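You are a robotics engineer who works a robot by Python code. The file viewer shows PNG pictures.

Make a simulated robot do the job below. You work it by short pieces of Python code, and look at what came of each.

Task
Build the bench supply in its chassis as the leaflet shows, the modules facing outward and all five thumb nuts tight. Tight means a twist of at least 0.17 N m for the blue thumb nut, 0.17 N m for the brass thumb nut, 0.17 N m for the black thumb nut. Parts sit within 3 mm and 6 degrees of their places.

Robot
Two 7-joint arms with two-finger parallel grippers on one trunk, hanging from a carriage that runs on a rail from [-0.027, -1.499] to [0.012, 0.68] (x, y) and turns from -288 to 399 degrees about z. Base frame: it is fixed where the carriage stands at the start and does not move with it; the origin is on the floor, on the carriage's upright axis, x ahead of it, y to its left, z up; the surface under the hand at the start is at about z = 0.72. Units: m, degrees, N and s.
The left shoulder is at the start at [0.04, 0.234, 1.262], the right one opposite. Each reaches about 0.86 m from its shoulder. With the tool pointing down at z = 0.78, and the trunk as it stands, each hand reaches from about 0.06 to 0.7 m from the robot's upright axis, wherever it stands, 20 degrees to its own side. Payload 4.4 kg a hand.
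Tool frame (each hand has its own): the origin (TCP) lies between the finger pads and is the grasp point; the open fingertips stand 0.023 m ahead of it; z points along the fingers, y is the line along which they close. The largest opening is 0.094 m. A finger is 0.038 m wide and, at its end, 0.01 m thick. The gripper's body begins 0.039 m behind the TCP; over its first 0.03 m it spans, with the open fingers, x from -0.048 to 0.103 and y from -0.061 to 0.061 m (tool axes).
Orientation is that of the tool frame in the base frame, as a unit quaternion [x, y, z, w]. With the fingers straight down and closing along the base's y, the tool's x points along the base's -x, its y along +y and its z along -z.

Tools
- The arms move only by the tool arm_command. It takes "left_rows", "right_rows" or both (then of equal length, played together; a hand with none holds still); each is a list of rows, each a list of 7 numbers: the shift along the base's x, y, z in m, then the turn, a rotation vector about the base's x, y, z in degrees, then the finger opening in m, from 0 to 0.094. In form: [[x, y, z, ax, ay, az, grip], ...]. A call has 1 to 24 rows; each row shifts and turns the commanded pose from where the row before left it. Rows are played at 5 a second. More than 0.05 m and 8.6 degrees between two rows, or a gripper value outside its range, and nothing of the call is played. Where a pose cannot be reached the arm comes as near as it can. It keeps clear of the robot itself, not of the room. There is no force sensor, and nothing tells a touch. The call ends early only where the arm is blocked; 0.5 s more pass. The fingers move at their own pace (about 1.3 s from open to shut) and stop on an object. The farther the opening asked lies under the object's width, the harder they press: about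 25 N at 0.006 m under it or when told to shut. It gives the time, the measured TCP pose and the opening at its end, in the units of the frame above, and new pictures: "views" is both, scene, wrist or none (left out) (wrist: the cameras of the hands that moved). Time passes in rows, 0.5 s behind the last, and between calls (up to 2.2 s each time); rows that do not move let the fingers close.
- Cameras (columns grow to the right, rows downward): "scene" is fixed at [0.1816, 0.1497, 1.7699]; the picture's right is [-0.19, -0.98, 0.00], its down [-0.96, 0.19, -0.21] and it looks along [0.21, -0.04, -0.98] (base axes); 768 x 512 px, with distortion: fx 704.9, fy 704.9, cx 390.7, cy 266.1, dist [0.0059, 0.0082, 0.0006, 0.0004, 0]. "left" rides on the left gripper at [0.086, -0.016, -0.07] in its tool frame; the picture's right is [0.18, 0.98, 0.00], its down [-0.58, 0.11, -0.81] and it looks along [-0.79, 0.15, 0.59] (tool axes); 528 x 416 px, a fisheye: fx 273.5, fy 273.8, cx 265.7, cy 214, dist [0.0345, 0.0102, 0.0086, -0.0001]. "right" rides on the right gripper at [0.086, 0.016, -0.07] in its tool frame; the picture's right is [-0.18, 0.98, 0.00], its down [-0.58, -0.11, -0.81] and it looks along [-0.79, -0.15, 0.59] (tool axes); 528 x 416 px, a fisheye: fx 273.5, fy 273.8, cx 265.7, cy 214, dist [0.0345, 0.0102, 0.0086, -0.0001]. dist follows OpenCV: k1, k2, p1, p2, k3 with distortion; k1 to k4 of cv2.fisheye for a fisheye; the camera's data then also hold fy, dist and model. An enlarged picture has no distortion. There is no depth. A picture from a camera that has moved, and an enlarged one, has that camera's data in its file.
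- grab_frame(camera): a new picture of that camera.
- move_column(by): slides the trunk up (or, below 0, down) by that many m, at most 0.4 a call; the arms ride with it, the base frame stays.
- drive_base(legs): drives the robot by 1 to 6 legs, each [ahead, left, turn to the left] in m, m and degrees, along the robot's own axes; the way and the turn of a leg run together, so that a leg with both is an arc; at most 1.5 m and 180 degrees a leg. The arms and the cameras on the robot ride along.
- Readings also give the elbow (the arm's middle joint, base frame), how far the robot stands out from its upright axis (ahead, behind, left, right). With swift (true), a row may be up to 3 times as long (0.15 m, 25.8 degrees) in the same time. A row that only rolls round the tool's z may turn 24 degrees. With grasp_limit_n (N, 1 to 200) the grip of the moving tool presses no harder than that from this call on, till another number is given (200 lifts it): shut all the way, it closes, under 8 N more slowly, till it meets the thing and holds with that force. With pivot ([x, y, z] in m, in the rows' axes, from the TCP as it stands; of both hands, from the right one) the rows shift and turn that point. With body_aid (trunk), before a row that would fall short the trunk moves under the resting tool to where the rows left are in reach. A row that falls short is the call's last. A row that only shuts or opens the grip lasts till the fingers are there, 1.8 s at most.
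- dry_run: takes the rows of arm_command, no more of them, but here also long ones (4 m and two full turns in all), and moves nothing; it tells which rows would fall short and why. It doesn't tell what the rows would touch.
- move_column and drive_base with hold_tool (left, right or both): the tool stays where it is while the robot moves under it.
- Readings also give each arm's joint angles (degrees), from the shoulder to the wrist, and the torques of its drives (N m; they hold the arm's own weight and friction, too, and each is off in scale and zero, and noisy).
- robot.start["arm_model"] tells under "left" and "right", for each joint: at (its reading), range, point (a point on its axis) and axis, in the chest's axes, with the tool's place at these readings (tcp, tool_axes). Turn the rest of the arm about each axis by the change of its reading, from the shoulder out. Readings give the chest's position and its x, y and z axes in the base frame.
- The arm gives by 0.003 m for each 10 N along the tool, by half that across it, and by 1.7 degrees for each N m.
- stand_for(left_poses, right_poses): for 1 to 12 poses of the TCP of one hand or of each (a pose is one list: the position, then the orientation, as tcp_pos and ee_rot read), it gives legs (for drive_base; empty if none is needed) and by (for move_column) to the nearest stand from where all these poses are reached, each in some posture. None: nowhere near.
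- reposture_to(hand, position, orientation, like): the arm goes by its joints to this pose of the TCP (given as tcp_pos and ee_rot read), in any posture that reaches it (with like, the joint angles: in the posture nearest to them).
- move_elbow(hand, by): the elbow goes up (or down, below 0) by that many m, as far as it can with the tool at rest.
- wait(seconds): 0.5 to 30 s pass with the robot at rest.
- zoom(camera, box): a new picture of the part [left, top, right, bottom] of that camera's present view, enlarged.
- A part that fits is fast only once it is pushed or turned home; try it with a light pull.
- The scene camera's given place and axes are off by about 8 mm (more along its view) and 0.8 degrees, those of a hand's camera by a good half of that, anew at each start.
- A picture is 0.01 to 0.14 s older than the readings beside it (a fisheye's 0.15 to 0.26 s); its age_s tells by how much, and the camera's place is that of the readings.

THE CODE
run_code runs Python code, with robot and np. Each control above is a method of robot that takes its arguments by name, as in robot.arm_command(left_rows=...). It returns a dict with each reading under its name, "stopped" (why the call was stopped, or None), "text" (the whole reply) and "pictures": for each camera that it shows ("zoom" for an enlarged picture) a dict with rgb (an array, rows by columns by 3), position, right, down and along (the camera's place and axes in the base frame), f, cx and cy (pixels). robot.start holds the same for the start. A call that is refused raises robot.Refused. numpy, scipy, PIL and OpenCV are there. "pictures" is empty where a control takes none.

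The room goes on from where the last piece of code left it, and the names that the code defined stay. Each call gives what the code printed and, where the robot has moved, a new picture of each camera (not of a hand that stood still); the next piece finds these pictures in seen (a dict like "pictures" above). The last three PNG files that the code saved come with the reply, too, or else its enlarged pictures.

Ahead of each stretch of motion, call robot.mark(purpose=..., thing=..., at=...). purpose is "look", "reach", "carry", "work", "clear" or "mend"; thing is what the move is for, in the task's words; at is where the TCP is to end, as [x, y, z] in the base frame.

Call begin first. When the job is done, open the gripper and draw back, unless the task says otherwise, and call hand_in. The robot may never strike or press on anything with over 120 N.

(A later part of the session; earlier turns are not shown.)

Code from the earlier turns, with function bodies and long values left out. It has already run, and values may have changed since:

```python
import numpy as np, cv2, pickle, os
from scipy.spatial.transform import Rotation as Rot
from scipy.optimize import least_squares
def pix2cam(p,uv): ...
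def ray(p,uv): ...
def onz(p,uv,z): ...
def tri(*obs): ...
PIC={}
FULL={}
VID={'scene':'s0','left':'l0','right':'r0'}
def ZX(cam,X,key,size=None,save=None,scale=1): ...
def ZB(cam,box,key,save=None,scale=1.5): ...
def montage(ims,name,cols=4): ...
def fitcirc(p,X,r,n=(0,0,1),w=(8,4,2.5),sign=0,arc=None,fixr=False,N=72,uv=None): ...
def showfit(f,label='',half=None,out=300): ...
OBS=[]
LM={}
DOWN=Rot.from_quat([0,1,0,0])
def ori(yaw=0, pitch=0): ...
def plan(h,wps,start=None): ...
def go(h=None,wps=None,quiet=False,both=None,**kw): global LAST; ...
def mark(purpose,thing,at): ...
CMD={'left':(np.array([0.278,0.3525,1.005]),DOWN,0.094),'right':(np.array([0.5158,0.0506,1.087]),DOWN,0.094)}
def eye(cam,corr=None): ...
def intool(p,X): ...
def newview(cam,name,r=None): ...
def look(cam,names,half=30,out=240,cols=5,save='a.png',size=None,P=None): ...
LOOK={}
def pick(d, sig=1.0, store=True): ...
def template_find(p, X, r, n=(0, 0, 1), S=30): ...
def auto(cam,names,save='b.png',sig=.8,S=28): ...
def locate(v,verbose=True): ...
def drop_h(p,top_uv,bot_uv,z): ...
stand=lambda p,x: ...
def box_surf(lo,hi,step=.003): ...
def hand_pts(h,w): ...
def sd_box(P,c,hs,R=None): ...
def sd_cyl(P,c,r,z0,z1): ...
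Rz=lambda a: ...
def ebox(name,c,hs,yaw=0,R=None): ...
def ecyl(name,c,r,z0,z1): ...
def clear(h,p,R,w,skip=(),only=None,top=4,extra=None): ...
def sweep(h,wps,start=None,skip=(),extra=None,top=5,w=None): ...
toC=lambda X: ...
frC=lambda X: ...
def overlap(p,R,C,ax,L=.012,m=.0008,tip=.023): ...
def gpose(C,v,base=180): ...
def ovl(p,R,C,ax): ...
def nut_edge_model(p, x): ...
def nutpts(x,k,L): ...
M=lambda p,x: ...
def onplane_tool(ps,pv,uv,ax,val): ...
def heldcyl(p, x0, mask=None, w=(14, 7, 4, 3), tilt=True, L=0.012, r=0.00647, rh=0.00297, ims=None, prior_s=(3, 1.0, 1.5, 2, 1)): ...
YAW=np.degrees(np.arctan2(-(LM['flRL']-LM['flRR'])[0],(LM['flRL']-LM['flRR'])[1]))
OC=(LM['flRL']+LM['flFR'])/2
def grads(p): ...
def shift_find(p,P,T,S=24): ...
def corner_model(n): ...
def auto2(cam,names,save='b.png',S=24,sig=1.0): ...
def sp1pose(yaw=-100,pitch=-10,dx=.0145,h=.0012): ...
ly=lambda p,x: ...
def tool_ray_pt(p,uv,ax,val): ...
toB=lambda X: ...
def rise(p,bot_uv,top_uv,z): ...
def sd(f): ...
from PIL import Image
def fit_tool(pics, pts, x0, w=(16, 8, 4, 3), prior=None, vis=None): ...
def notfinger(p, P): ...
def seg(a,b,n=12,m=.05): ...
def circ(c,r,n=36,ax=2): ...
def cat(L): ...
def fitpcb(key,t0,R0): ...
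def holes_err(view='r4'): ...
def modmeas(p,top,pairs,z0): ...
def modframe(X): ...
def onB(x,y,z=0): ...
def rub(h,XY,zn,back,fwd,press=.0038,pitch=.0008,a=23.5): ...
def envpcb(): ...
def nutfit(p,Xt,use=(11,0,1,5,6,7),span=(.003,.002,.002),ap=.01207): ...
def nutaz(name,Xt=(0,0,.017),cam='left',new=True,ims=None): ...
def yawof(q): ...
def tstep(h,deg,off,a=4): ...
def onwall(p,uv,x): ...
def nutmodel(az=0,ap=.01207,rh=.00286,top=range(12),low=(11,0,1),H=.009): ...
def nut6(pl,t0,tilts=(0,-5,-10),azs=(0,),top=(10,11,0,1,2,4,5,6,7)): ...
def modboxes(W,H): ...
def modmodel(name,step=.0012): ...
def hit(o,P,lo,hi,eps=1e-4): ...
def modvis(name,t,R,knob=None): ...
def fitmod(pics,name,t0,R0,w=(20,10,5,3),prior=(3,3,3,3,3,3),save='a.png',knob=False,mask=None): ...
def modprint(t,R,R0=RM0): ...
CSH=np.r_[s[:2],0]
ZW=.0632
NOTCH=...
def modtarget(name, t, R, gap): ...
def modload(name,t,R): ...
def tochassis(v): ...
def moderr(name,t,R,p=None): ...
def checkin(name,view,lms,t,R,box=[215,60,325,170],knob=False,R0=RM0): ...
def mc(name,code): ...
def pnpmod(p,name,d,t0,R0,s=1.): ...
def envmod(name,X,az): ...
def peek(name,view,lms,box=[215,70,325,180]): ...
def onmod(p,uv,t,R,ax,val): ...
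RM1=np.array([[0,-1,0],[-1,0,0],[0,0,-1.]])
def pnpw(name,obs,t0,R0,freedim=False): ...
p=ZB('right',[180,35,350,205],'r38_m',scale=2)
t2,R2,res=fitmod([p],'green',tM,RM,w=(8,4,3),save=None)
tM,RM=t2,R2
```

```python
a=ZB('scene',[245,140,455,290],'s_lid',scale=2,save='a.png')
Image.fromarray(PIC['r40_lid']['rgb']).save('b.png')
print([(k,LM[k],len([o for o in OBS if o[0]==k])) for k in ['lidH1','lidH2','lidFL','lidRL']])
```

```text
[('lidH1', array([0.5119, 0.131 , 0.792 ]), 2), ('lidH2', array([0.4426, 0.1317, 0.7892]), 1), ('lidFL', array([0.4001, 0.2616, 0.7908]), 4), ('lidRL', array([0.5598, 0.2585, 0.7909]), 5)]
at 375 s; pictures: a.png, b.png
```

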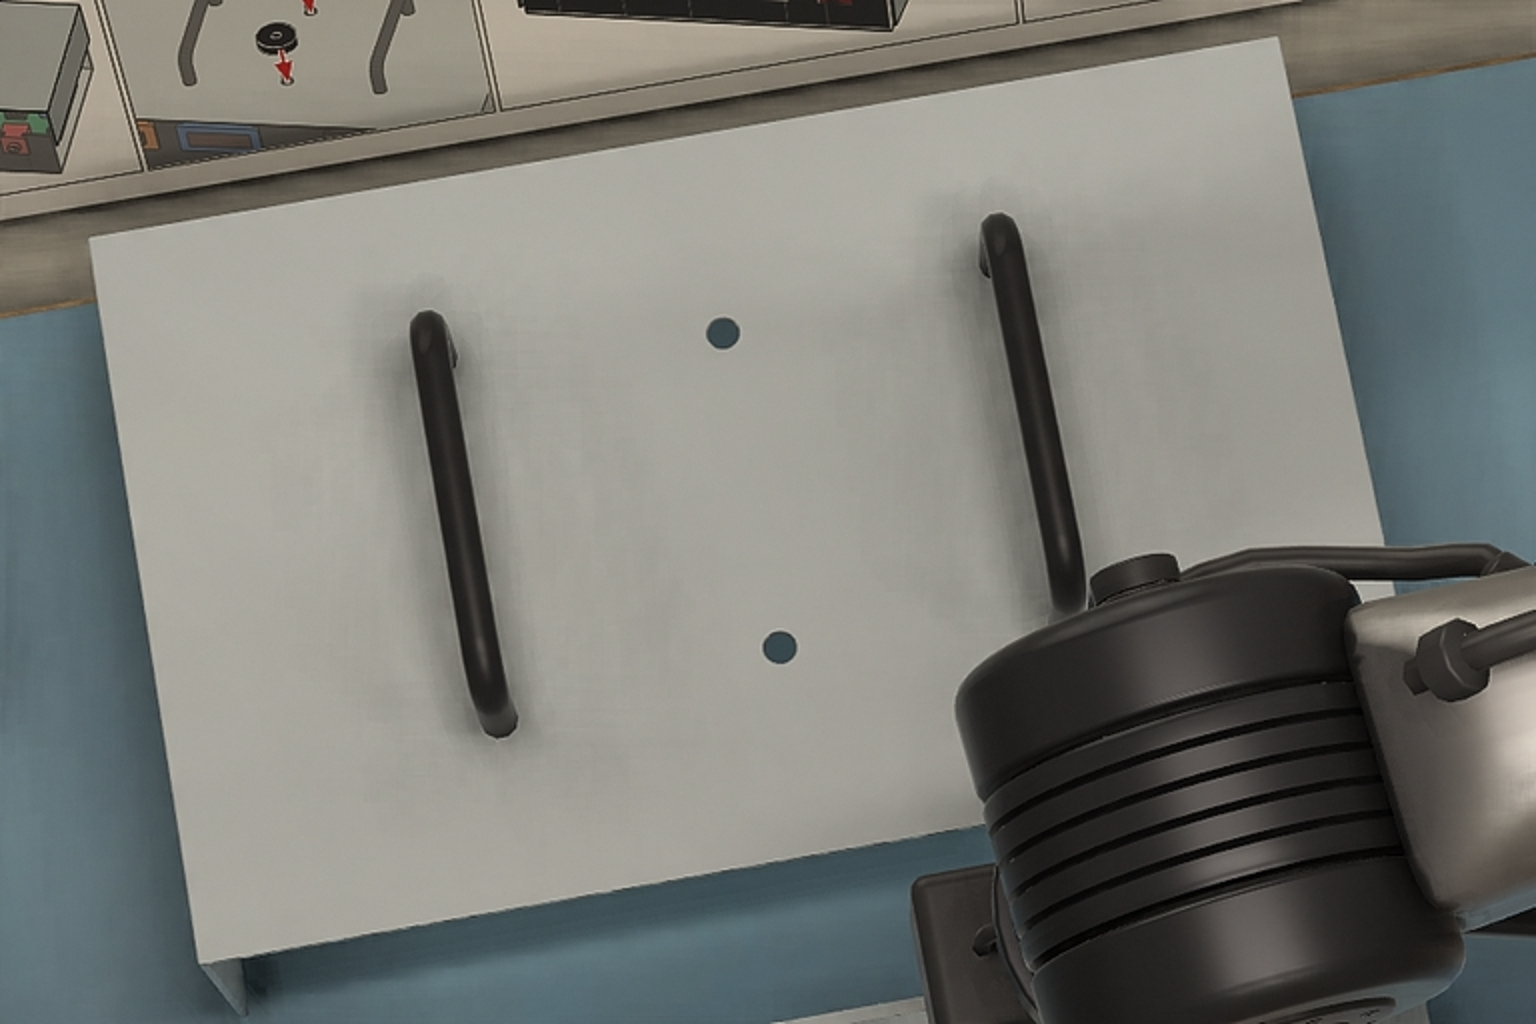

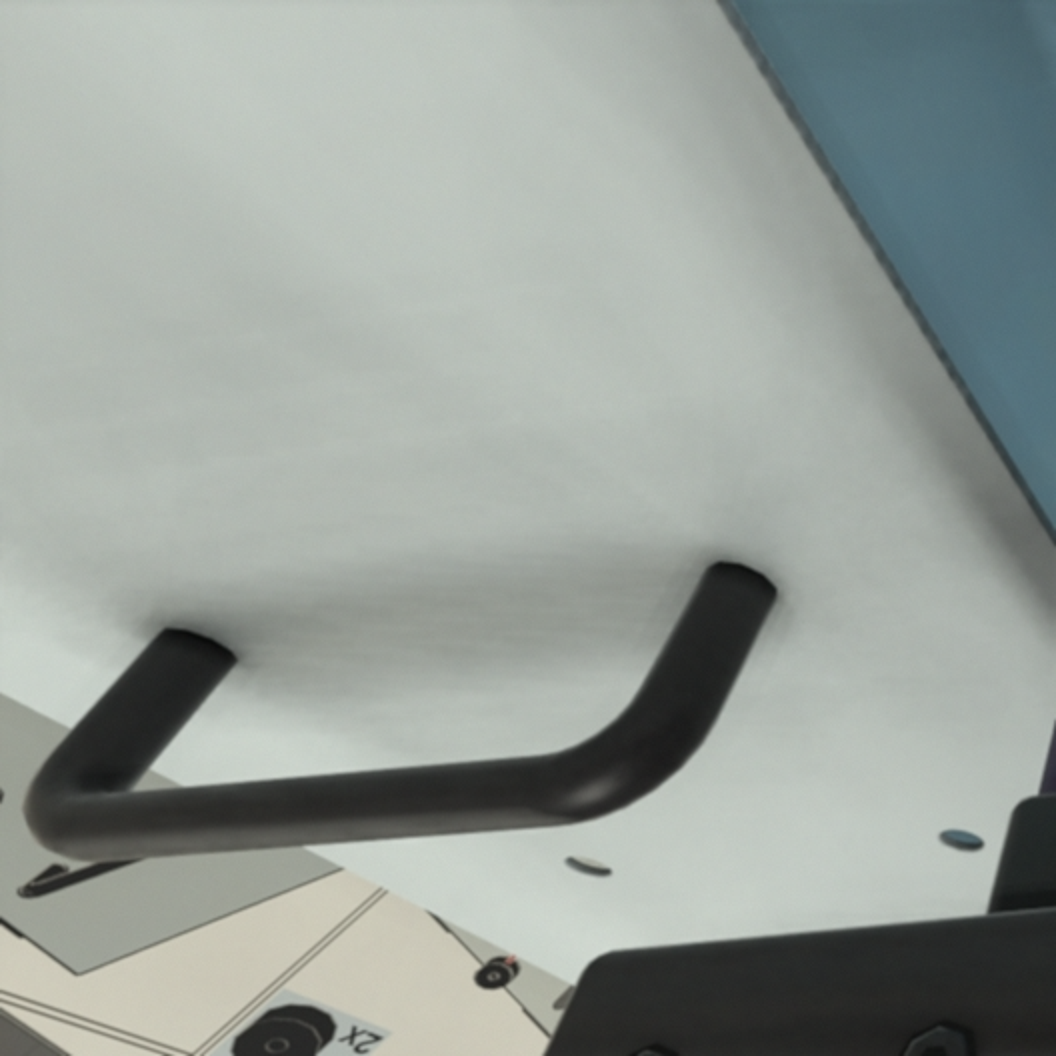

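```python
p31=PIC['r31_lid']; p40=PIC['r40_lid']
H1,e1=tri((p31,(550,709)),(p40,(588,866))); H2,e2=tri((p31,(83,764)),(p40,(961,840))); print(H1+CSH,e1,H2+CSH,e2)
ZL=.7909
Q=onz(a,[(723,333),(780,647),(89,238),(1277,37),(199,966)],ZL); print(Q)
LC=(Q[0]+Q[1])/2; u=Q[2]-Q[3]; LY=np.degrees(np.arctan2(-u[0],u[1])); print(LC,LY,np.degrees(np.arctan2(*(Q[0]-Q[1])[[1,0]])),((Q-LC)@Rz(LY)*1000).round(1))
toL=lambda X:((np.array(X)-LC)@Rz(LY)*1000).round(1)
def onLy(p,uv,y,sh=CSH):
    o,d=ray(p,uv); o=(o+sh-LC)@Rz(LY); d=d@Rz(LY); return ((o+d*((y-o[1])/d[:,1])[:,None])*1000).round(1)
print('feet L',toL(onz(p31,[(123,465),(182,430),(858,358),(942,305)],ZL)+CSH)); print('feet R',toL(onz(p40,[(708,570),(777,593),(163,631),(238,657)],ZL)+CSH))
print('bar L',onLy(p31,[(500,530),(500,609),(800,488),(800,566)],.06)); print('bar R',onLy(p40,[(250,782),(250,847),(480,762),(480,832)],-.06))
for h in (.026,.03): print(h,toL(onz(a,[(427,450),(465,450),(1015,400),(1053,400),(428,310),(1000,212)],ZL+h)))
print('skirt', drop_h(a,(199,966),(247,1019),ZL))
```

```text
[0.5119 0.131  0.7911] [0.06, 0.06] [0.4423 0.1323 0.7909] [0.11, 0.11]
[[0.5123 0.1308 0.7909]
 [0.4425 0.1321 0.7909]
 [0.5595 0.2584 0.7909]
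 [0.5546 0.0016 0.7909]
 [0.3996 0.2616 0.7909]]
[0.4774 0.1314 0.7909] -1.0931470252765934 -1.04078452026273 [[  34.9    0.    -0. ]
 [ -34.9   -0.     0. ]
 [  79.6  128.6   -0. ]
 [  79.6 -128.3    0. ]
 [ -80.3  128.7   -0. ]]
feet L [[-43.7  58.9  -0. ]
 [-37.8  62.7  -0. ]
 [ 36.6  57.8  -0. ]
 [ 40.9  63.2  -0. ]]
feet R [[-37.7 -62.3  -0. ]
 [-43.3 -57.6  -0. ]
 [ 41.3 -62.7  -0. ]
 [ 36.9 -56.8  -0. ]]
bar L [[-12.7  60.   22.6]
 [-18.5  60.   34.4]
 [ 15.4  60.   22.7]
 [  8.5  60.   33.9]]
bar R [[ 12.3 -60.   23.6]
 [  5.3 -60.   32.6]
 [-18.5 -60.   23.6]
 [-24.2 -60.   32.8]]
0.026 [[ 12.   64.   26. ]
 [ 10.6  56.4  26. ]
 [  1.1 -56.2  26. ]
 [ -0.3 -63.9  26. ]
 [ 41.7  59.1  26. ]
 [ 41.8 -60.6  26. ]]
0.03 [[ 10.7  63.8  30. ]
 [  9.3  56.2  30. ]
 [ -0.1 -56.   30. ]
 [ -1.5 -63.6  30. ]
 [ 40.2  58.9  30. ]
 [ 40.3 -60.3  30. ]]
skirt (array([0.3996, 0.2616, 0.7909]), np.float64(0.06243032280601524))
at 375 s; pictures: none, as the robot has not moved
```

```python
envmod('green',frC([*NOTCH['green'],ZW]),YAW)
def coarse(h,wps,start=None):
    p,R,g=start or CMD[h]; rows=[]
    for w in wps:
        _,(q,Q,g2)=plan(h,[w],(p,R,g)); rows.append([float(x) for x in np.r_[q-p,np.degrees((Q*R.inv()).as_rotvec()),g2]]); p,R,g=q,Q,g2
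    return rows
def dry2(wl,wr): print(robot.dry_run(left_rows=coarse('left',wl),right_rows=coarse('right',wr))['text'])
TL=12
def lidhand(side,C,yaw):
    s=1 if side=='left' else -1; R=Rot.from_euler('z',yaw,degrees=True)*Rot.from_euler('x',-s*TL,degrees=True)*DOWN
    return np.array(C)+Rz(yaw)@[0,s*.06,.028]-R.apply([0,0,.010]),R
gl,RLl=lidhand('left',LC,LY); gr,RLr=lidhand('right',LC,LY); print(gl,gr,RLl.apply([0,0,1]))
upl=-RLl.apply([0,0,1]); upr=-RLr.apply([0,0,1]); bl=np.array([0,.001,.003])
p0=CMD['right'][0]
wr=[dict(g=.030,n=1),dict(d=[0,0,.03],n=1),dict(p=[p0[0]+.012,p0[1]-.003,.868],R=ori(81.5),n=1),dict(p=gr+upr*.052+[-.01,0,0],R=RLr,n=11),dict(p=gr+upr*.028,n=1),dict(p=gr,n=2),dict(n=1)]
wl=[dict(g=.030,n=1),dict(n=1),dict(p=[.35,.385,.875],R=ori(-69),n=1),dict(p=gl+bl+upl*.052+[-.005,.005,0],R=RLl,n=11),dict(p=gl+bl+upl*.028,n=1),dict(p=gl+bl,n=2),dict(n=1)]
for h,w in (('left',wl),('right',wr)):
    rows,_=plan(h,w); print(len(rows),max(np.linalg.norm(x[3:6]) for x in rows),max(np.linalg.norm(x[:3]) for x in rows)); sweep(h,w,top=5,skip=('m_green',))
LT=OC+CSH; LT[2]=OC[2]+ZW+.0015; D=LT-LC; print(D)
cw=[dict(d=[0,0,.08]),dict(d=[D[0],D[1],0]),dict(d=[0,0,D[2]-.08])]
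dry2(wl+cw,wr+cw)
```

```text
[0.4786 0.1935 0.8287] [0.4762 0.0694 0.8287] [-0.004  -0.2079 -0.9781]
18 6.257600076582821 0.025979564314502372
[(8.1, 'finger', 'hL', 15), (13.3, 'finger', 'lid', 16), (47.3, 'body', 'hL', 16), (68.3, 'finger', 'rear', 8), (70.4, 'body', 'lid', 16)] rows 18
18 7.689076914834479 0.032257804298987565
[(7.7, 'finger', 'hR', 16), (8.1, 'finger', 'rear', 0), (10.3, 'finger', 'lid', 16), (27.5, 'finger', 'conn', 0), (30.3, 'finger', 'nutRR', 0)] rows 18
[-0.1942  0.0033  0.0073]
every row is in reach
at 375 s; pictures: scene
```

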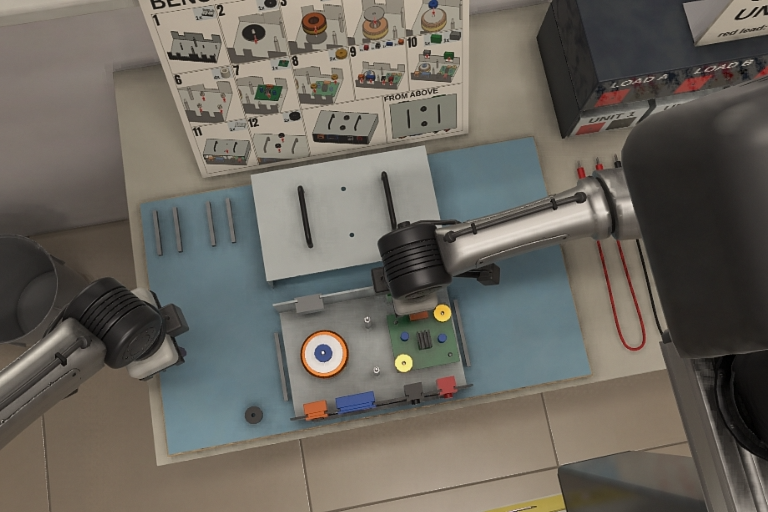

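```python
mark('reach','lid handles',gr)
r=go(both={'left':wl,'right':wr})
newview('left','l86'); newview('right','r41')
pl=ZB('left',[200,90,340,230],'l86_bar',scale=1.5); pr=ZB('right',[195,90,335,230],'r41_bar',scale=1.5)
Image.fromarray(np.hstack([pl['rgb'],pr['rgb']])).save('a.png')
a=ZB('scene',[270,265,480,425],'s_ch6',scale=2,save='b.png')
```

```text
left t=379.8 tcp [0.479  0.1947 0.8272] err mm [ 0.4  0.2 -4.5] deg [-0.06 -0.04 -0.4 ] w 0.0305 
   q [57.3, 42.8, -89.1, 95.1, 71.0, -61.6, 51.9] tq [20.11, 4.95, 8.45, 2.11, 0.09, 0.21, 0.09]
right t=379.8 tcp [0.4766 0.0703 0.829 ] err mm [0.4 0.9 0.3] deg [-0.29  0.2   0.31] w 0.0302 
   q [47.1, 6.9, -73.9, 78.4, 51.6, -78.5, 65.9] tq [18.25, -3.39, 6.1, 5.87, 0.22, 0.2, 0.06]
at 380 s; pictures: scene, right, left, a.png, b.png
```

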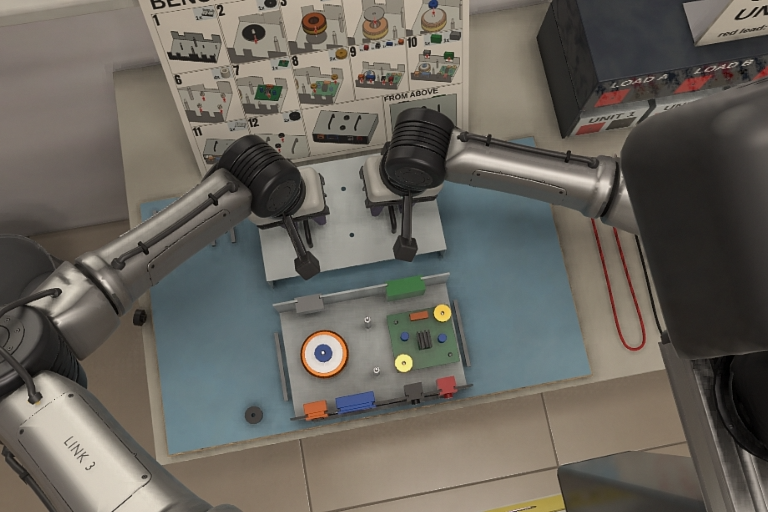

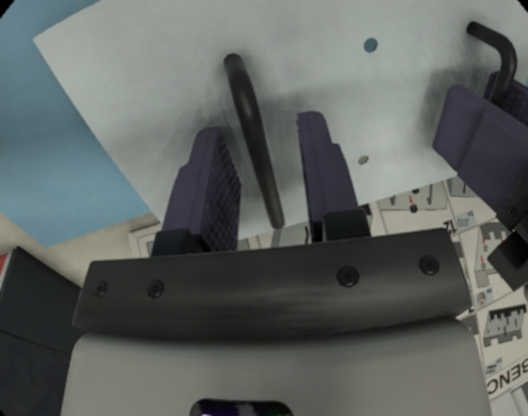

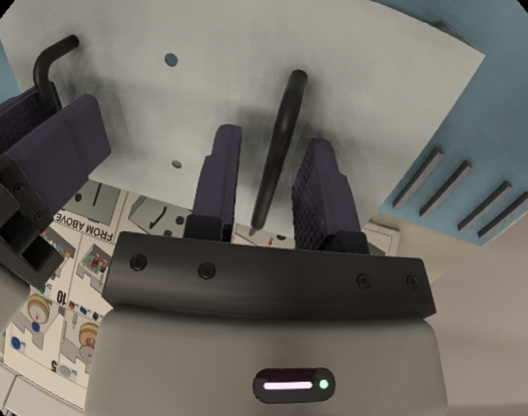

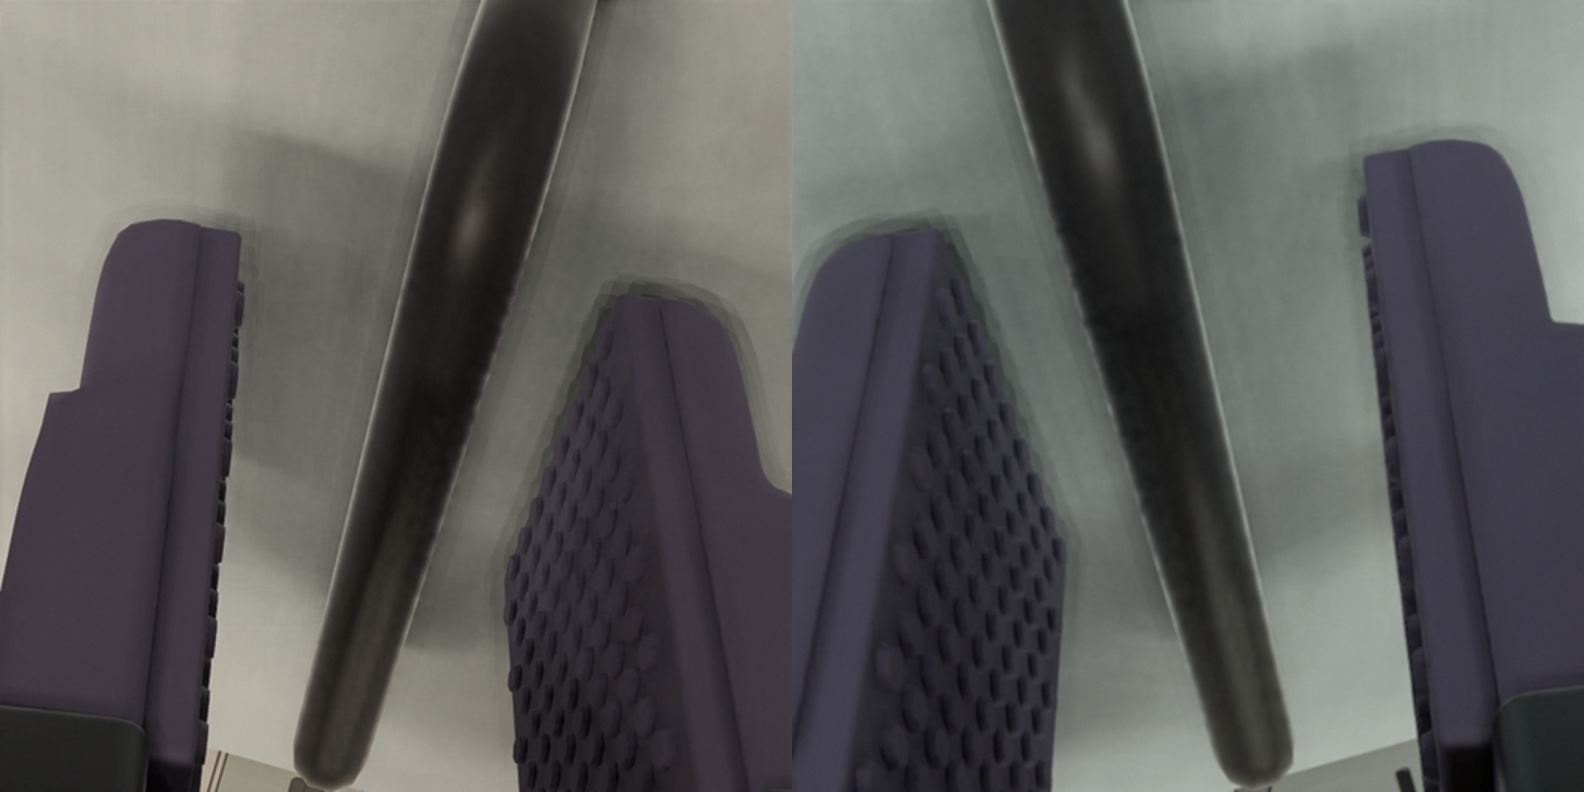

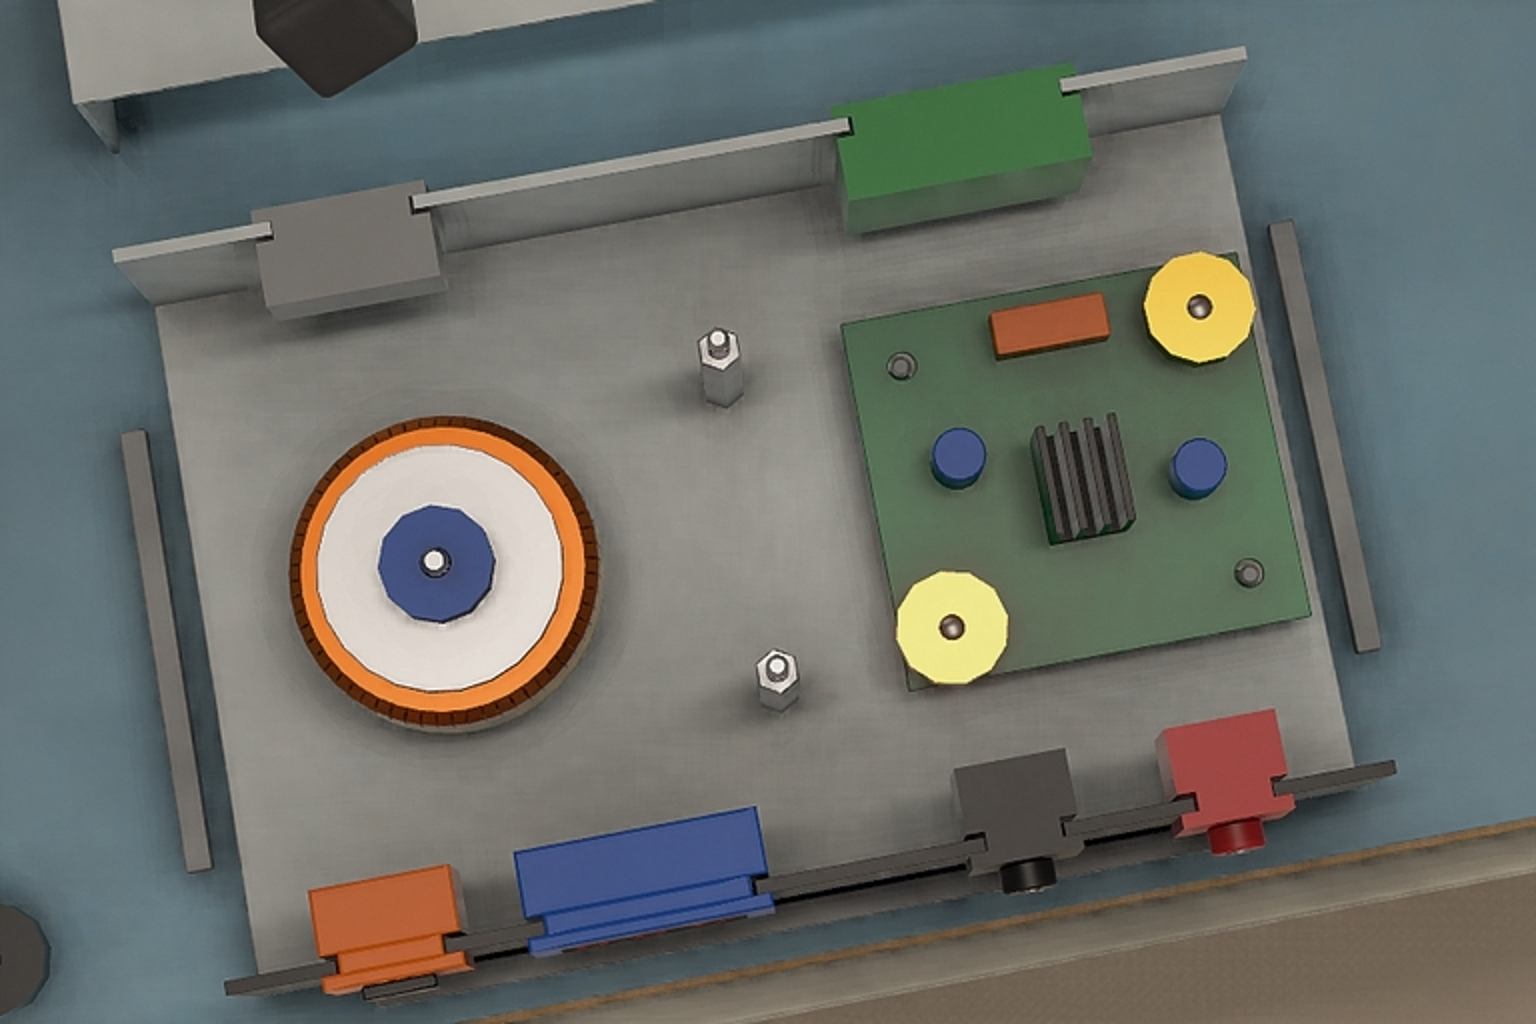

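```python
def barpos(p,L,R,r=.0038):
    e,Re=eye(p['cam']); A=[];b=[]
    dl=pix2cam(p,np.array(L,float))@Re.T; dr=pix2cam(p,np.array(R,float))@Re.T
    al=np.arctan2(dl[:,1],dl[:,2]).mean(); ar=np.arctan2(dr[:,1],dr[:,2]).mean(); d=r/np.sin(abs(ar-al)/2); m=(al+ar)/2
    print(p['cam'],'bar y,z',(e[1]+d*np.sin(m))*1000,(e[2]+d*np.cos(m))*1000); return e[1]+d*np.sin(m),e[2]+d*np.cos(m)
barpos(pl,[(377,400),(334,580)],[(481,400),(423,580)]); barpos(pr,[(1106-792,400),(1164-792,580)],[(1213-792,400),(1256-792,580)])
for cam,nm,uv in (('left','l86',[(171,60),(177,164)]),('right','r41',[(371,45),(364,160)])):
    for k,X in (('lidH2',Q[1]),('lidH1',Q[0])): LM[k]=X.copy(); OBS[:]=[o for o in OBS if not(o[0]==k and o[1]==nm)]
    auto(cam,['lidH1','lidH2'],save=None); locate(nm)
    s=1 if cam=='left' else -1; print(cam,'bar centre in tool',intool(FULL[cam],LC+Rz(LY)@[0,s*.06,.028])*1000)
ZB('scene',[285,25,465,125],'s_leaf9',scale=2,save='a.png');
```

```text
left bar y,z -0.4784393586537289 7.353328492781072
right bar y,z -0.8882232381754624 11.351660189734394
lidH1 d 6.92 res 0.019 off px [8.2 8.7]
lidH2 d 6.97 res 0.021 off px [ 8.3 10.3]
locate l86 [-0.5899 -0.8065 -0.1944] [ 0.0571 -0.0476  0.0107] res [0.7 0. ]
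left bar centre in tool [ 0.5124 -0.2935  8.041 ]
lidH1 d 6.96 res 0.014 off px [7.5 4.8]
lidH2 d 6.95 res 0.015 off px [6.8 5.7]
locate r41 [-0.415  -0.4882 -0.4405] [ 0.0304 -0.0489 -0.0199] res [0.5 0.4]
right bar centre in tool [-0.5715 -0.6431  9.0567]
at 380 s; pictures: a.png
```

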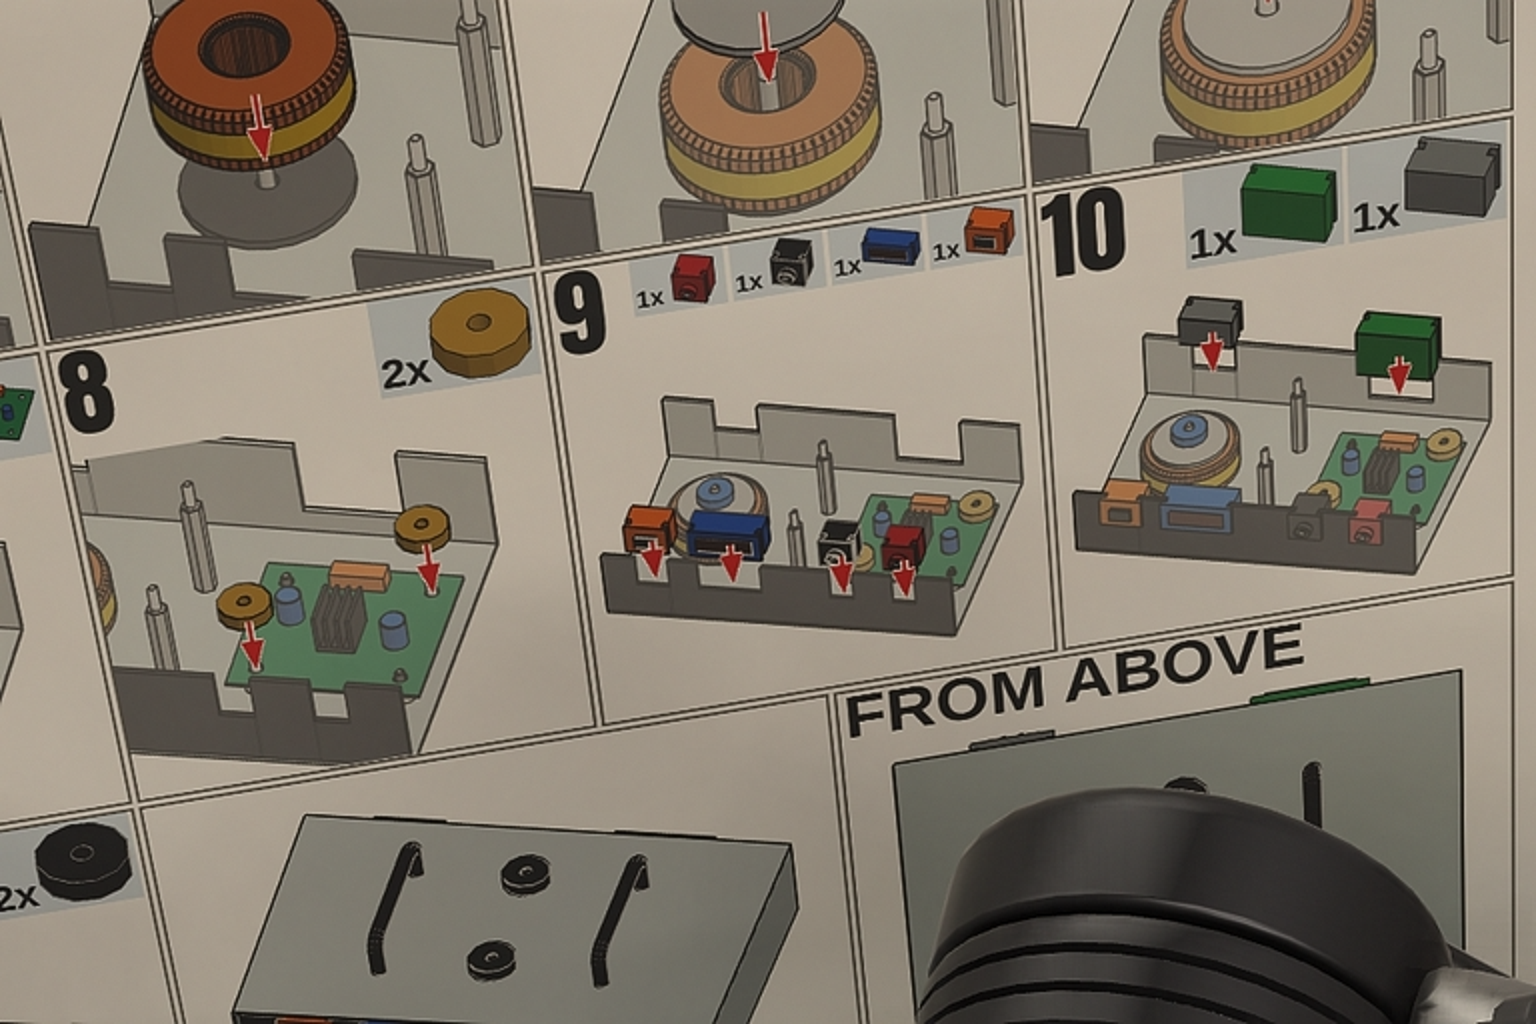

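```python
r=go(both={'left':[dict(g=0.,n=1)],'right':[dict(g=0.,n=1)]})
assert .004<r['left_width']<.011 and .004<r['right_width']<.011
mark('carry','lid',gr+D)
cw=[dict(d=[0,0,.012],n=1),dict(d=[0,0,.055],n=2),dict(d=[-.012,0,.02],n=1),dict(d=[D[0]+.027,D[1],.005],n=5),dict(d=[-.015,0,-.008],n=1),dict(d=[0,0,-.008],n=1),dict(n=2)]
r=go(both={'left':cw,'right':cw})
newview('left','l87'); newview('right','r42')
a=ZB('scene',[262,262,482,422],'s_lid2',scale=2,save='a.png')
```

```text
left t=380.8 tcp [0.48   0.1948 0.8289] err mm [ 1.4  0.3 -2.8] deg [-0.06 -0.02 -0.17] w 0.0073 
   q [57.3, 42.9, -89.0, 95.2, 71.1, -61.7, 52.2] tq [18.73, 5.37, 7.45, 1.23, -0.14, 0.23, -0.04]
right t=380.8 tcp [0.4764 0.0699 0.8289] err mm [0.2 0.5 0.2] deg [-0.29  0.15 -0.27] w 0.0076 
   q [47.1, 6.9, -73.8, 78.5, 51.4, -78.5, 66.5] tq [18.4, -4.92, 5.98, 5.47, 0.26, 0.28, 0.03]
left t=383.7 tcp [0.2851 0.1961 0.9034] err mm [ 0.7 -1.7 -4.3] deg [-0.29 -0.23 -0.03] w 0.0073 
   q [52.6, 59.8, -92.0, 137.2, 53.8, -69.1, 79.0] tq [12.36, 6.58, 6.0, 4.26, 0.15, 0.37, -0.17]
right t=383.7 tcp [0.2815 0.0736 0.9044] err mm [-0.6  1.  -0.3] deg [ 0.06  0.03 -0.29] w 0.0076 
   q [41.1, 11.4, -81.2, 118.1, 43.7, -95.9, 96.4] tq [13.96, -4.7, 5.59, 7.02, -0.02, 0.16, -0.21]
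at 384 s; pictures: scene, right, left, a.png
```

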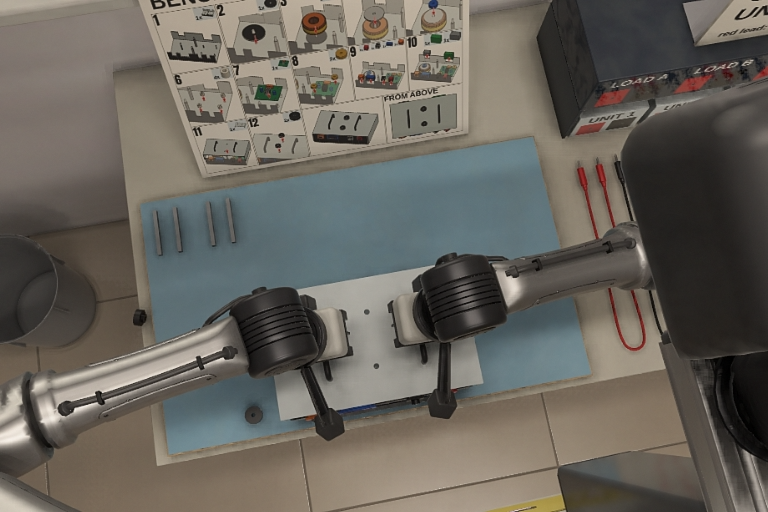

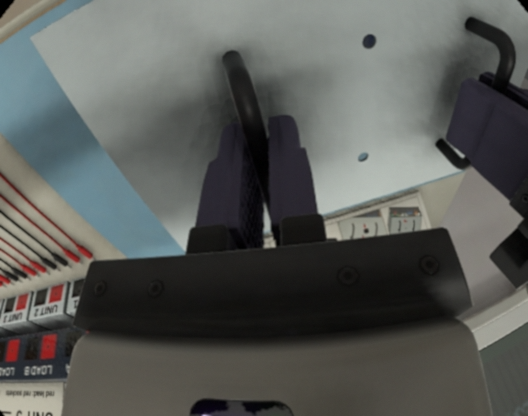

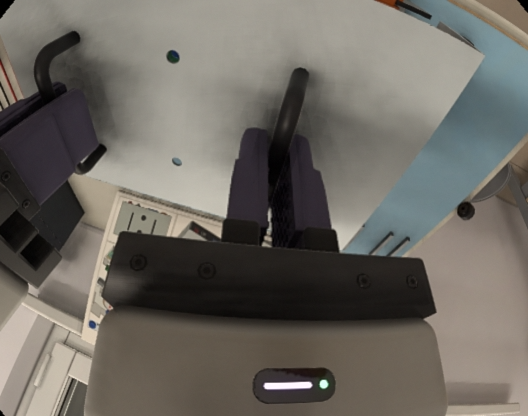

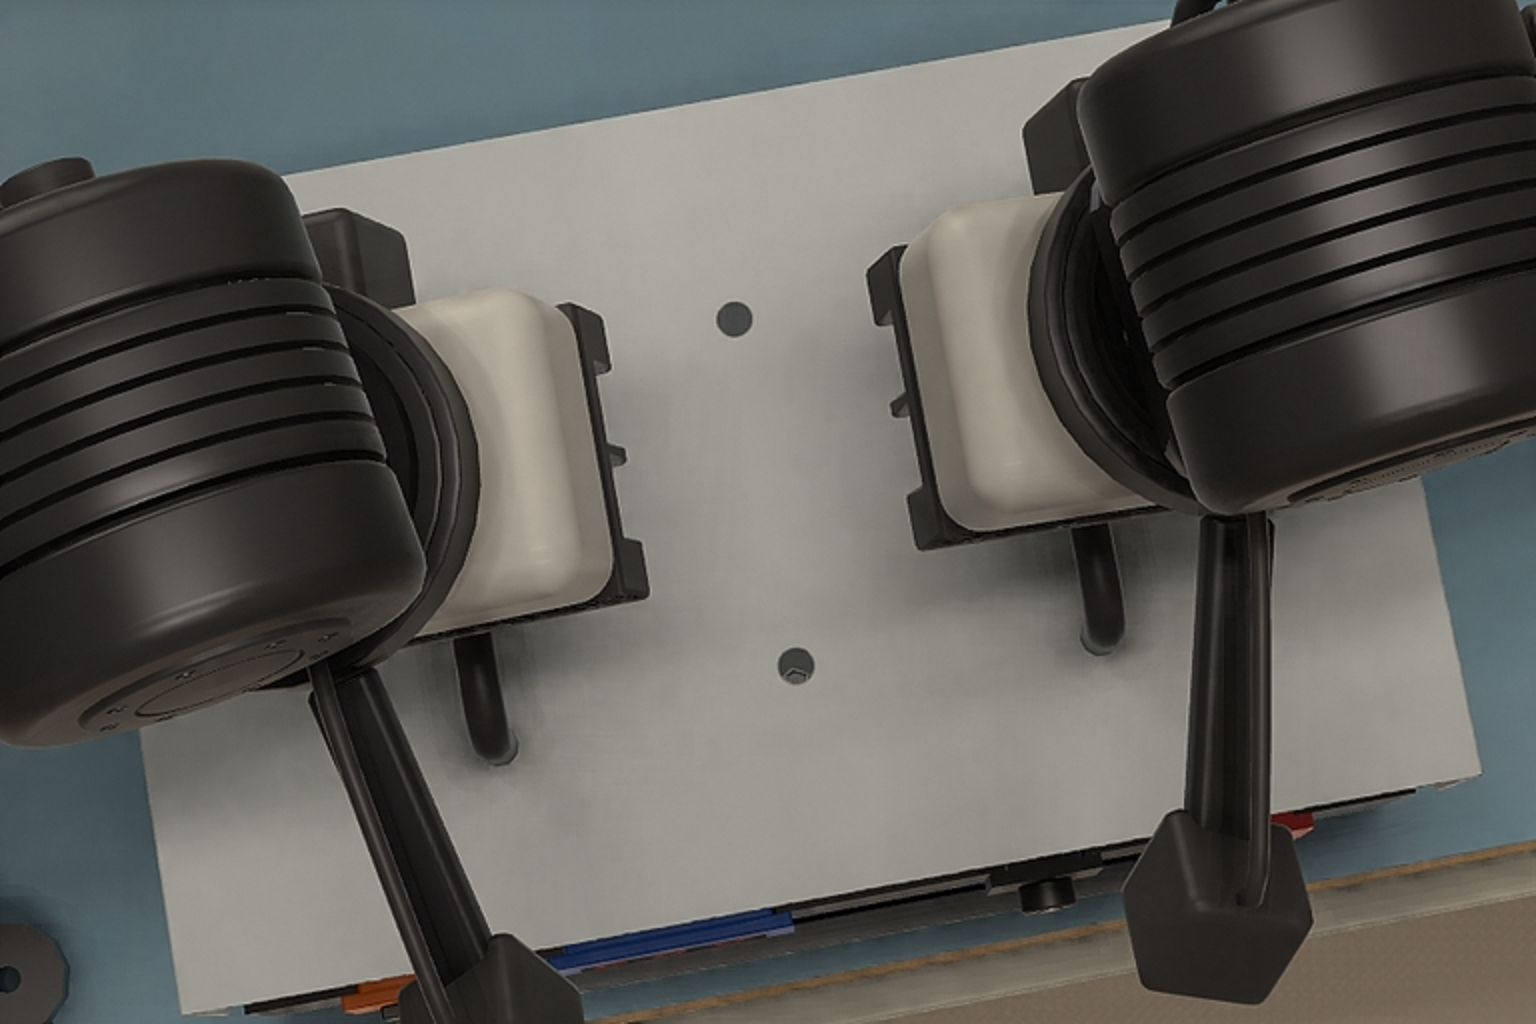

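```python
LP={'H1':(.0349,0,0),'H2':(-.0349,0,0),'FL':(-.08,.1285,0),'FR':(-.08,-.1285,0)}
def lidobs(C):
    ob=[]; ims=[]
    for cam in ('scene','left','right'):
        for k in ('H1','H2'):
            X=C+Rz(YAW)@LP[k]; p=ZX(cam,X,VID[cam]+'_L'+k); f=fitcirc(p,X,.0035,uv=template_find(p,X,.0035,S=45),w=(3,2.5)); ob.append((k,p,f['uv'])); ims.append(showfit(f,cam+k,out=200))
    montage(ims,'b.png',6); return ob
def lidfit(ob,C):
    def f(x):
        R=Rot.from_rotvec(x[3:6]/1000).as_matrix()@Rz(YAW); t=C+x[:3]/1000; r=[]
        for k,p,uv in ob:
            o,d=ray(p,uv); X=t+R@LP[k]
            if p['cam']!='scene':
                i=6 if p['cam']=='left' else 12; o=o+x[i:i+3]/1000; d=Rot.from_rotvec(x[i+3:i+6]/1000).apply(d)
            r.append(np.cross(X-o,d[0])*1000/.12)
        r.append(x[6:]/np.array([1,1,1,2.5,2.5,2.5]*2)); return np.concatenate(r)
    s=least_squares(f,np.zeros(18)); x=s.x; print('lid-target',((C+x[:3]/1000-LT)*1000).round(2),'rot deg',np.degrees(x[3:6]/1000).round(2),'res',np.abs(s.fun).max().round(1)); return C+x[:3]/1000,np.degrees(x[3:6]/1000)
C0=LT+[0,0,.068]
ob=lidobs(C0)+[('FL',a,(182,1016)),('FR',a,(1482,772))]
res=look('left',['x'],P={'x':C0+Rz(YAW)@LP['FL']},half=60,out=400,save='a.png'); L1=dict(LOOK)
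res=look('right',['x'],P={'x':C0+Rz(YAW)@LP['FR']},half=60,out=400,save='c.png')
C1,rot=lidfit(ob,C0)
```

```text
lid-target [ 0.09 -0.01 68.57] rot deg [-0.44  0.01 -0.1 ] res 1.8
at 384 s; pictures: b.png, a.png, c.png
```

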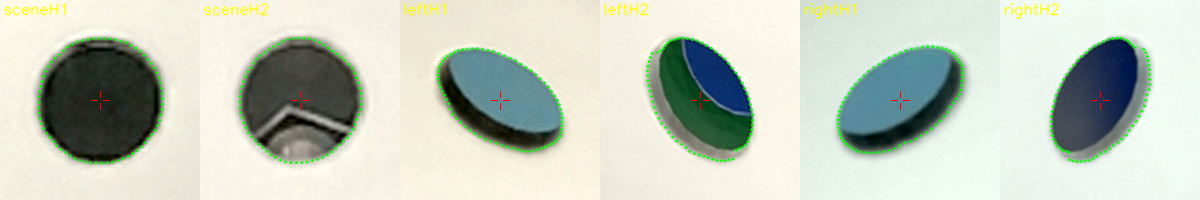

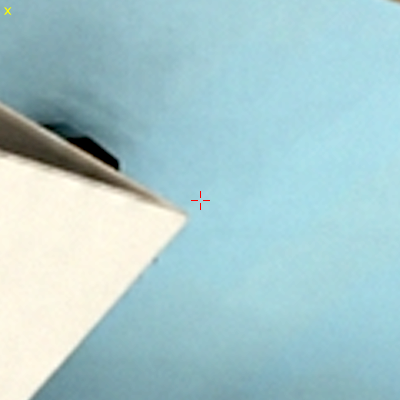

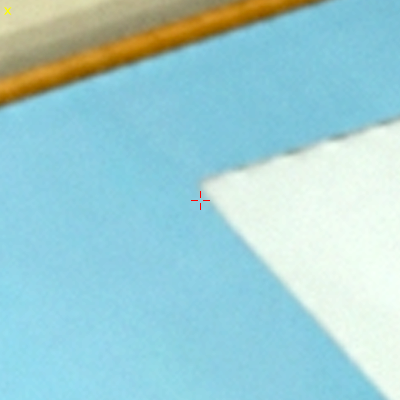

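```python
def lk(L,xy): p,uv,half,o=L['x']; return p,uv+(np.array(xy)-o/2)*2*half/o
ob+=[('FL',)+lk(L1,(189,214)),('FR',)+lk(LOOK,(201,181))]
C1,rot=lidfit(ob,C0); e=C1-LT; dz=np.radians(rot[0])*.06
r=go(both={'left':[dict(d=[-e[0],-e[1],-.006-dz],n=1),dict(d=[0,0,-.008],n=2),dict(d=[0,0,-.0345],n=5),dict(n=1)],'right':[dict(d=[-e[0],-e[1],-.006+dz],n=1),dict(d=[0,0,-.008],n=2),dict(d=[0,0,-.0345],n=5),dict(n=1)]})
newview('left','l88'); newview('right','r43')
a=ZB('scene',[262,262,482,422],'s_lid3',scale=2,save='a.png')
C0=LT+[0,0,.020]; ob=lidobs(C0); C1,rot=lidfit(ob,C0)
```

```text
lid-target [ 0.1  -0.05 68.52] rot deg [-0.16 -0.09 -0.09] res 1.8
left t=385.9 tcp [0.2836 0.1978 0.8555] err mm [-0.7  0.  -3.8] deg [-0.17 -0.02 -0.17] w 0.0073 
   q [48.9, 57.7, -95.2, 131.1, 48.6, -64.2, 77.9] tq [13.43, 6.43, 6.43, 4.44, 0.25, 0.15, -0.17]
right t=385.9 tcp [0.2801 0.0734 0.8562] err mm [-1.9  0.7  0.2] deg [ 0.06  0.03 -0.29] w 0.0076 
   q [38.0, 12.4, -83.8, 112.9, 39.4, -89.8, 93.3] tq [12.53, -4.73, 5.1, 7.57, 0.17, 0.21, -0.31]
lid-target [-1.38  0.65 20.18] rot deg [ 0.69 -0.06 -0.31] res 0.8
at 386 s; pictures: scene, right, left, a.png, b.png
```

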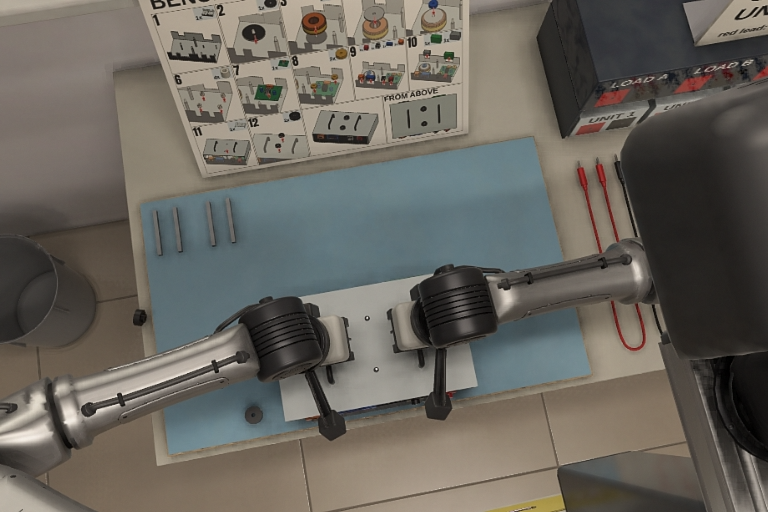

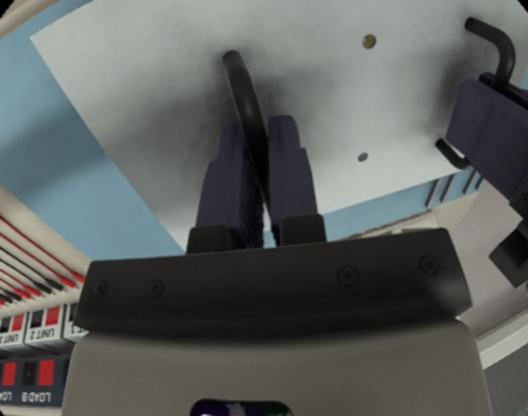

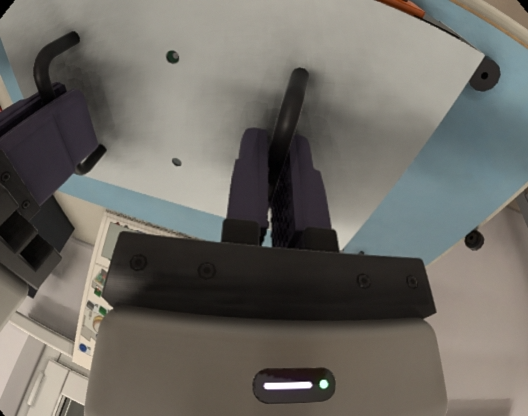

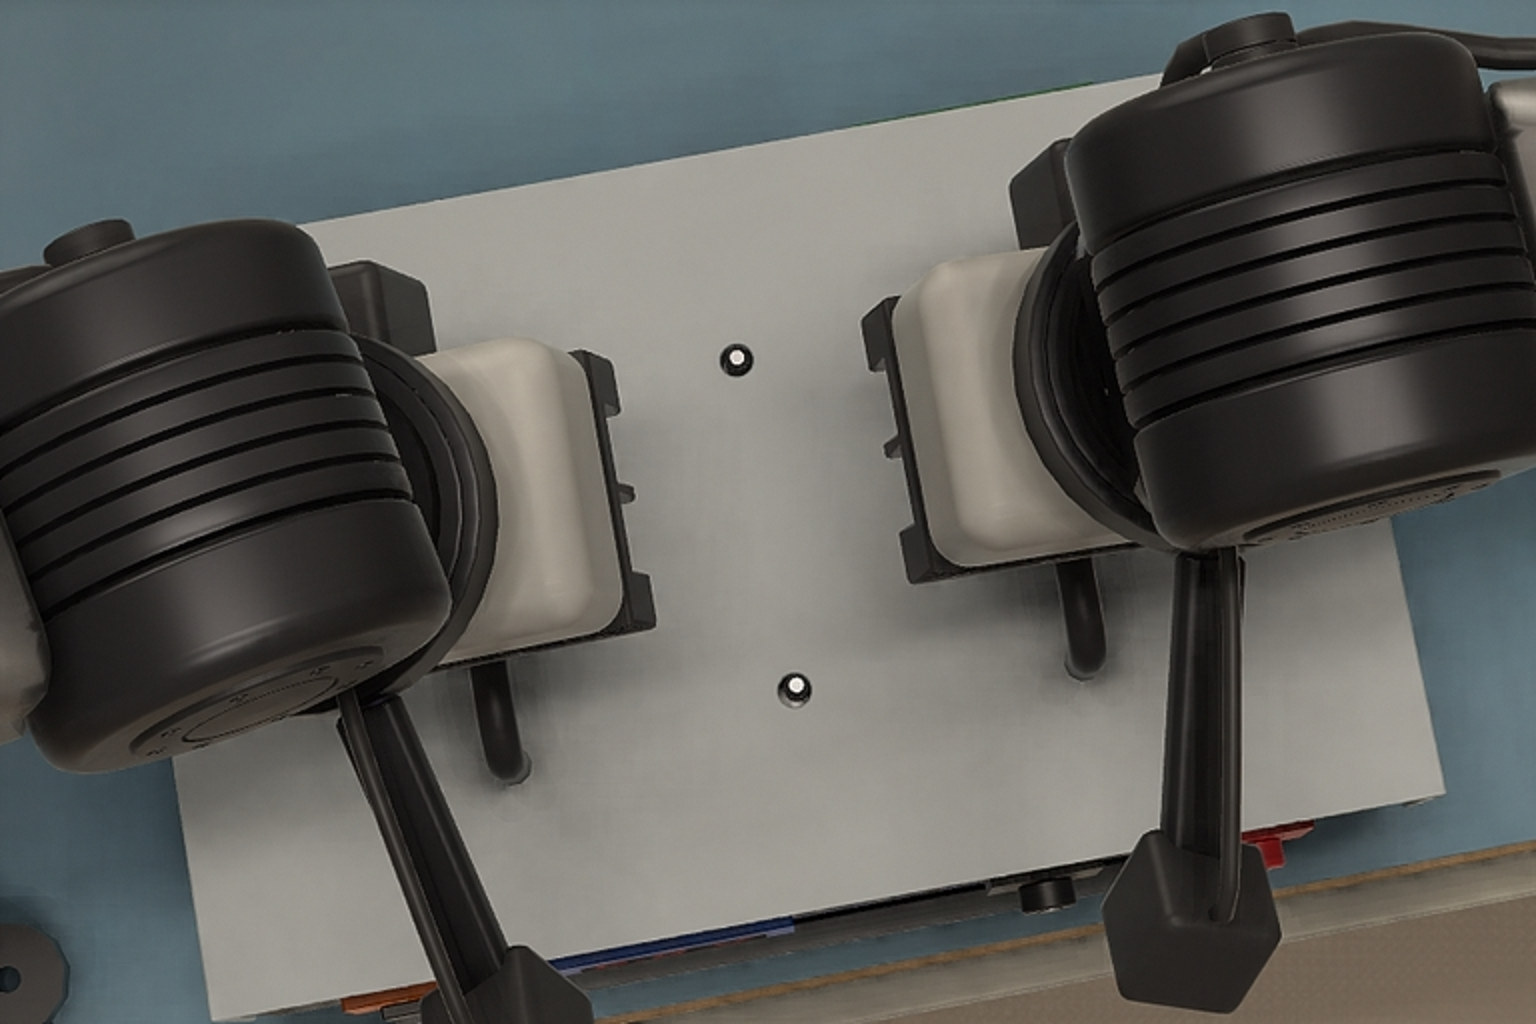

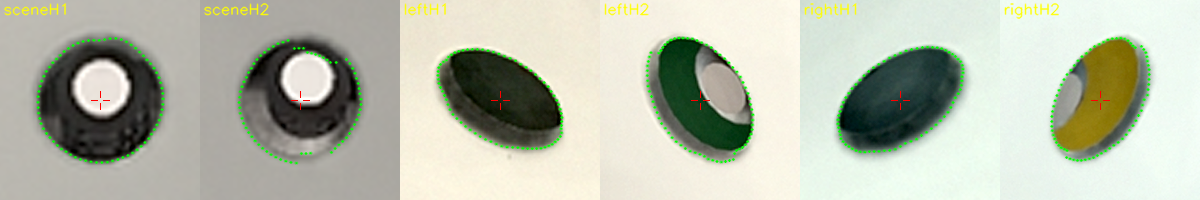

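```python
cw=[dict(d=[.0012,-.0004,-.002],n=1),dict(d=[0,0,-.008],n=3),dict(n=1)]
r=go(both={'left':cw,'right':cw})
newview('left','l89'); newview('right','r44')
a=ZB('scene',[335,305,410,385],'s_lid4',scale=1.2,save='a.png')
C0=LT+[0,0,.010]; ob=lidobs(C0); C1,rot=lidfit(ob,C0)
```

```text
left t=387.1 tcp [0.2861 0.1982 0.8445] err mm [ 0.6  0.8 -4.8] deg [-0.06 -0.01 -0.06] w 0.0073 
   q [48.1, 57.0, -95.4, 129.5, 47.9, -63.5, 77.6] tq [12.13, 5.9, 6.08, 4.73, 0.3, 0.34, -0.22]
right t=387.1 tcp [0.2831 0.0732 0.8449] err mm [-0.1  0.9 -1.1] deg [ 0.18  0.12 -0.05] w 0.0076 
   q [37.4, 12.6, -84.1, 111.5, 38.9, -88.4, 92.3] tq [13.2, -4.4, 5.2, 6.58, -0.13, 0.2, -0.29]
lid-target [ 0.6  -0.03  9.05] rot deg [ 0.36 -0.04  0.12] res 1.0
at 387 s; pictures: scene, right, left, a.png, b.png
```

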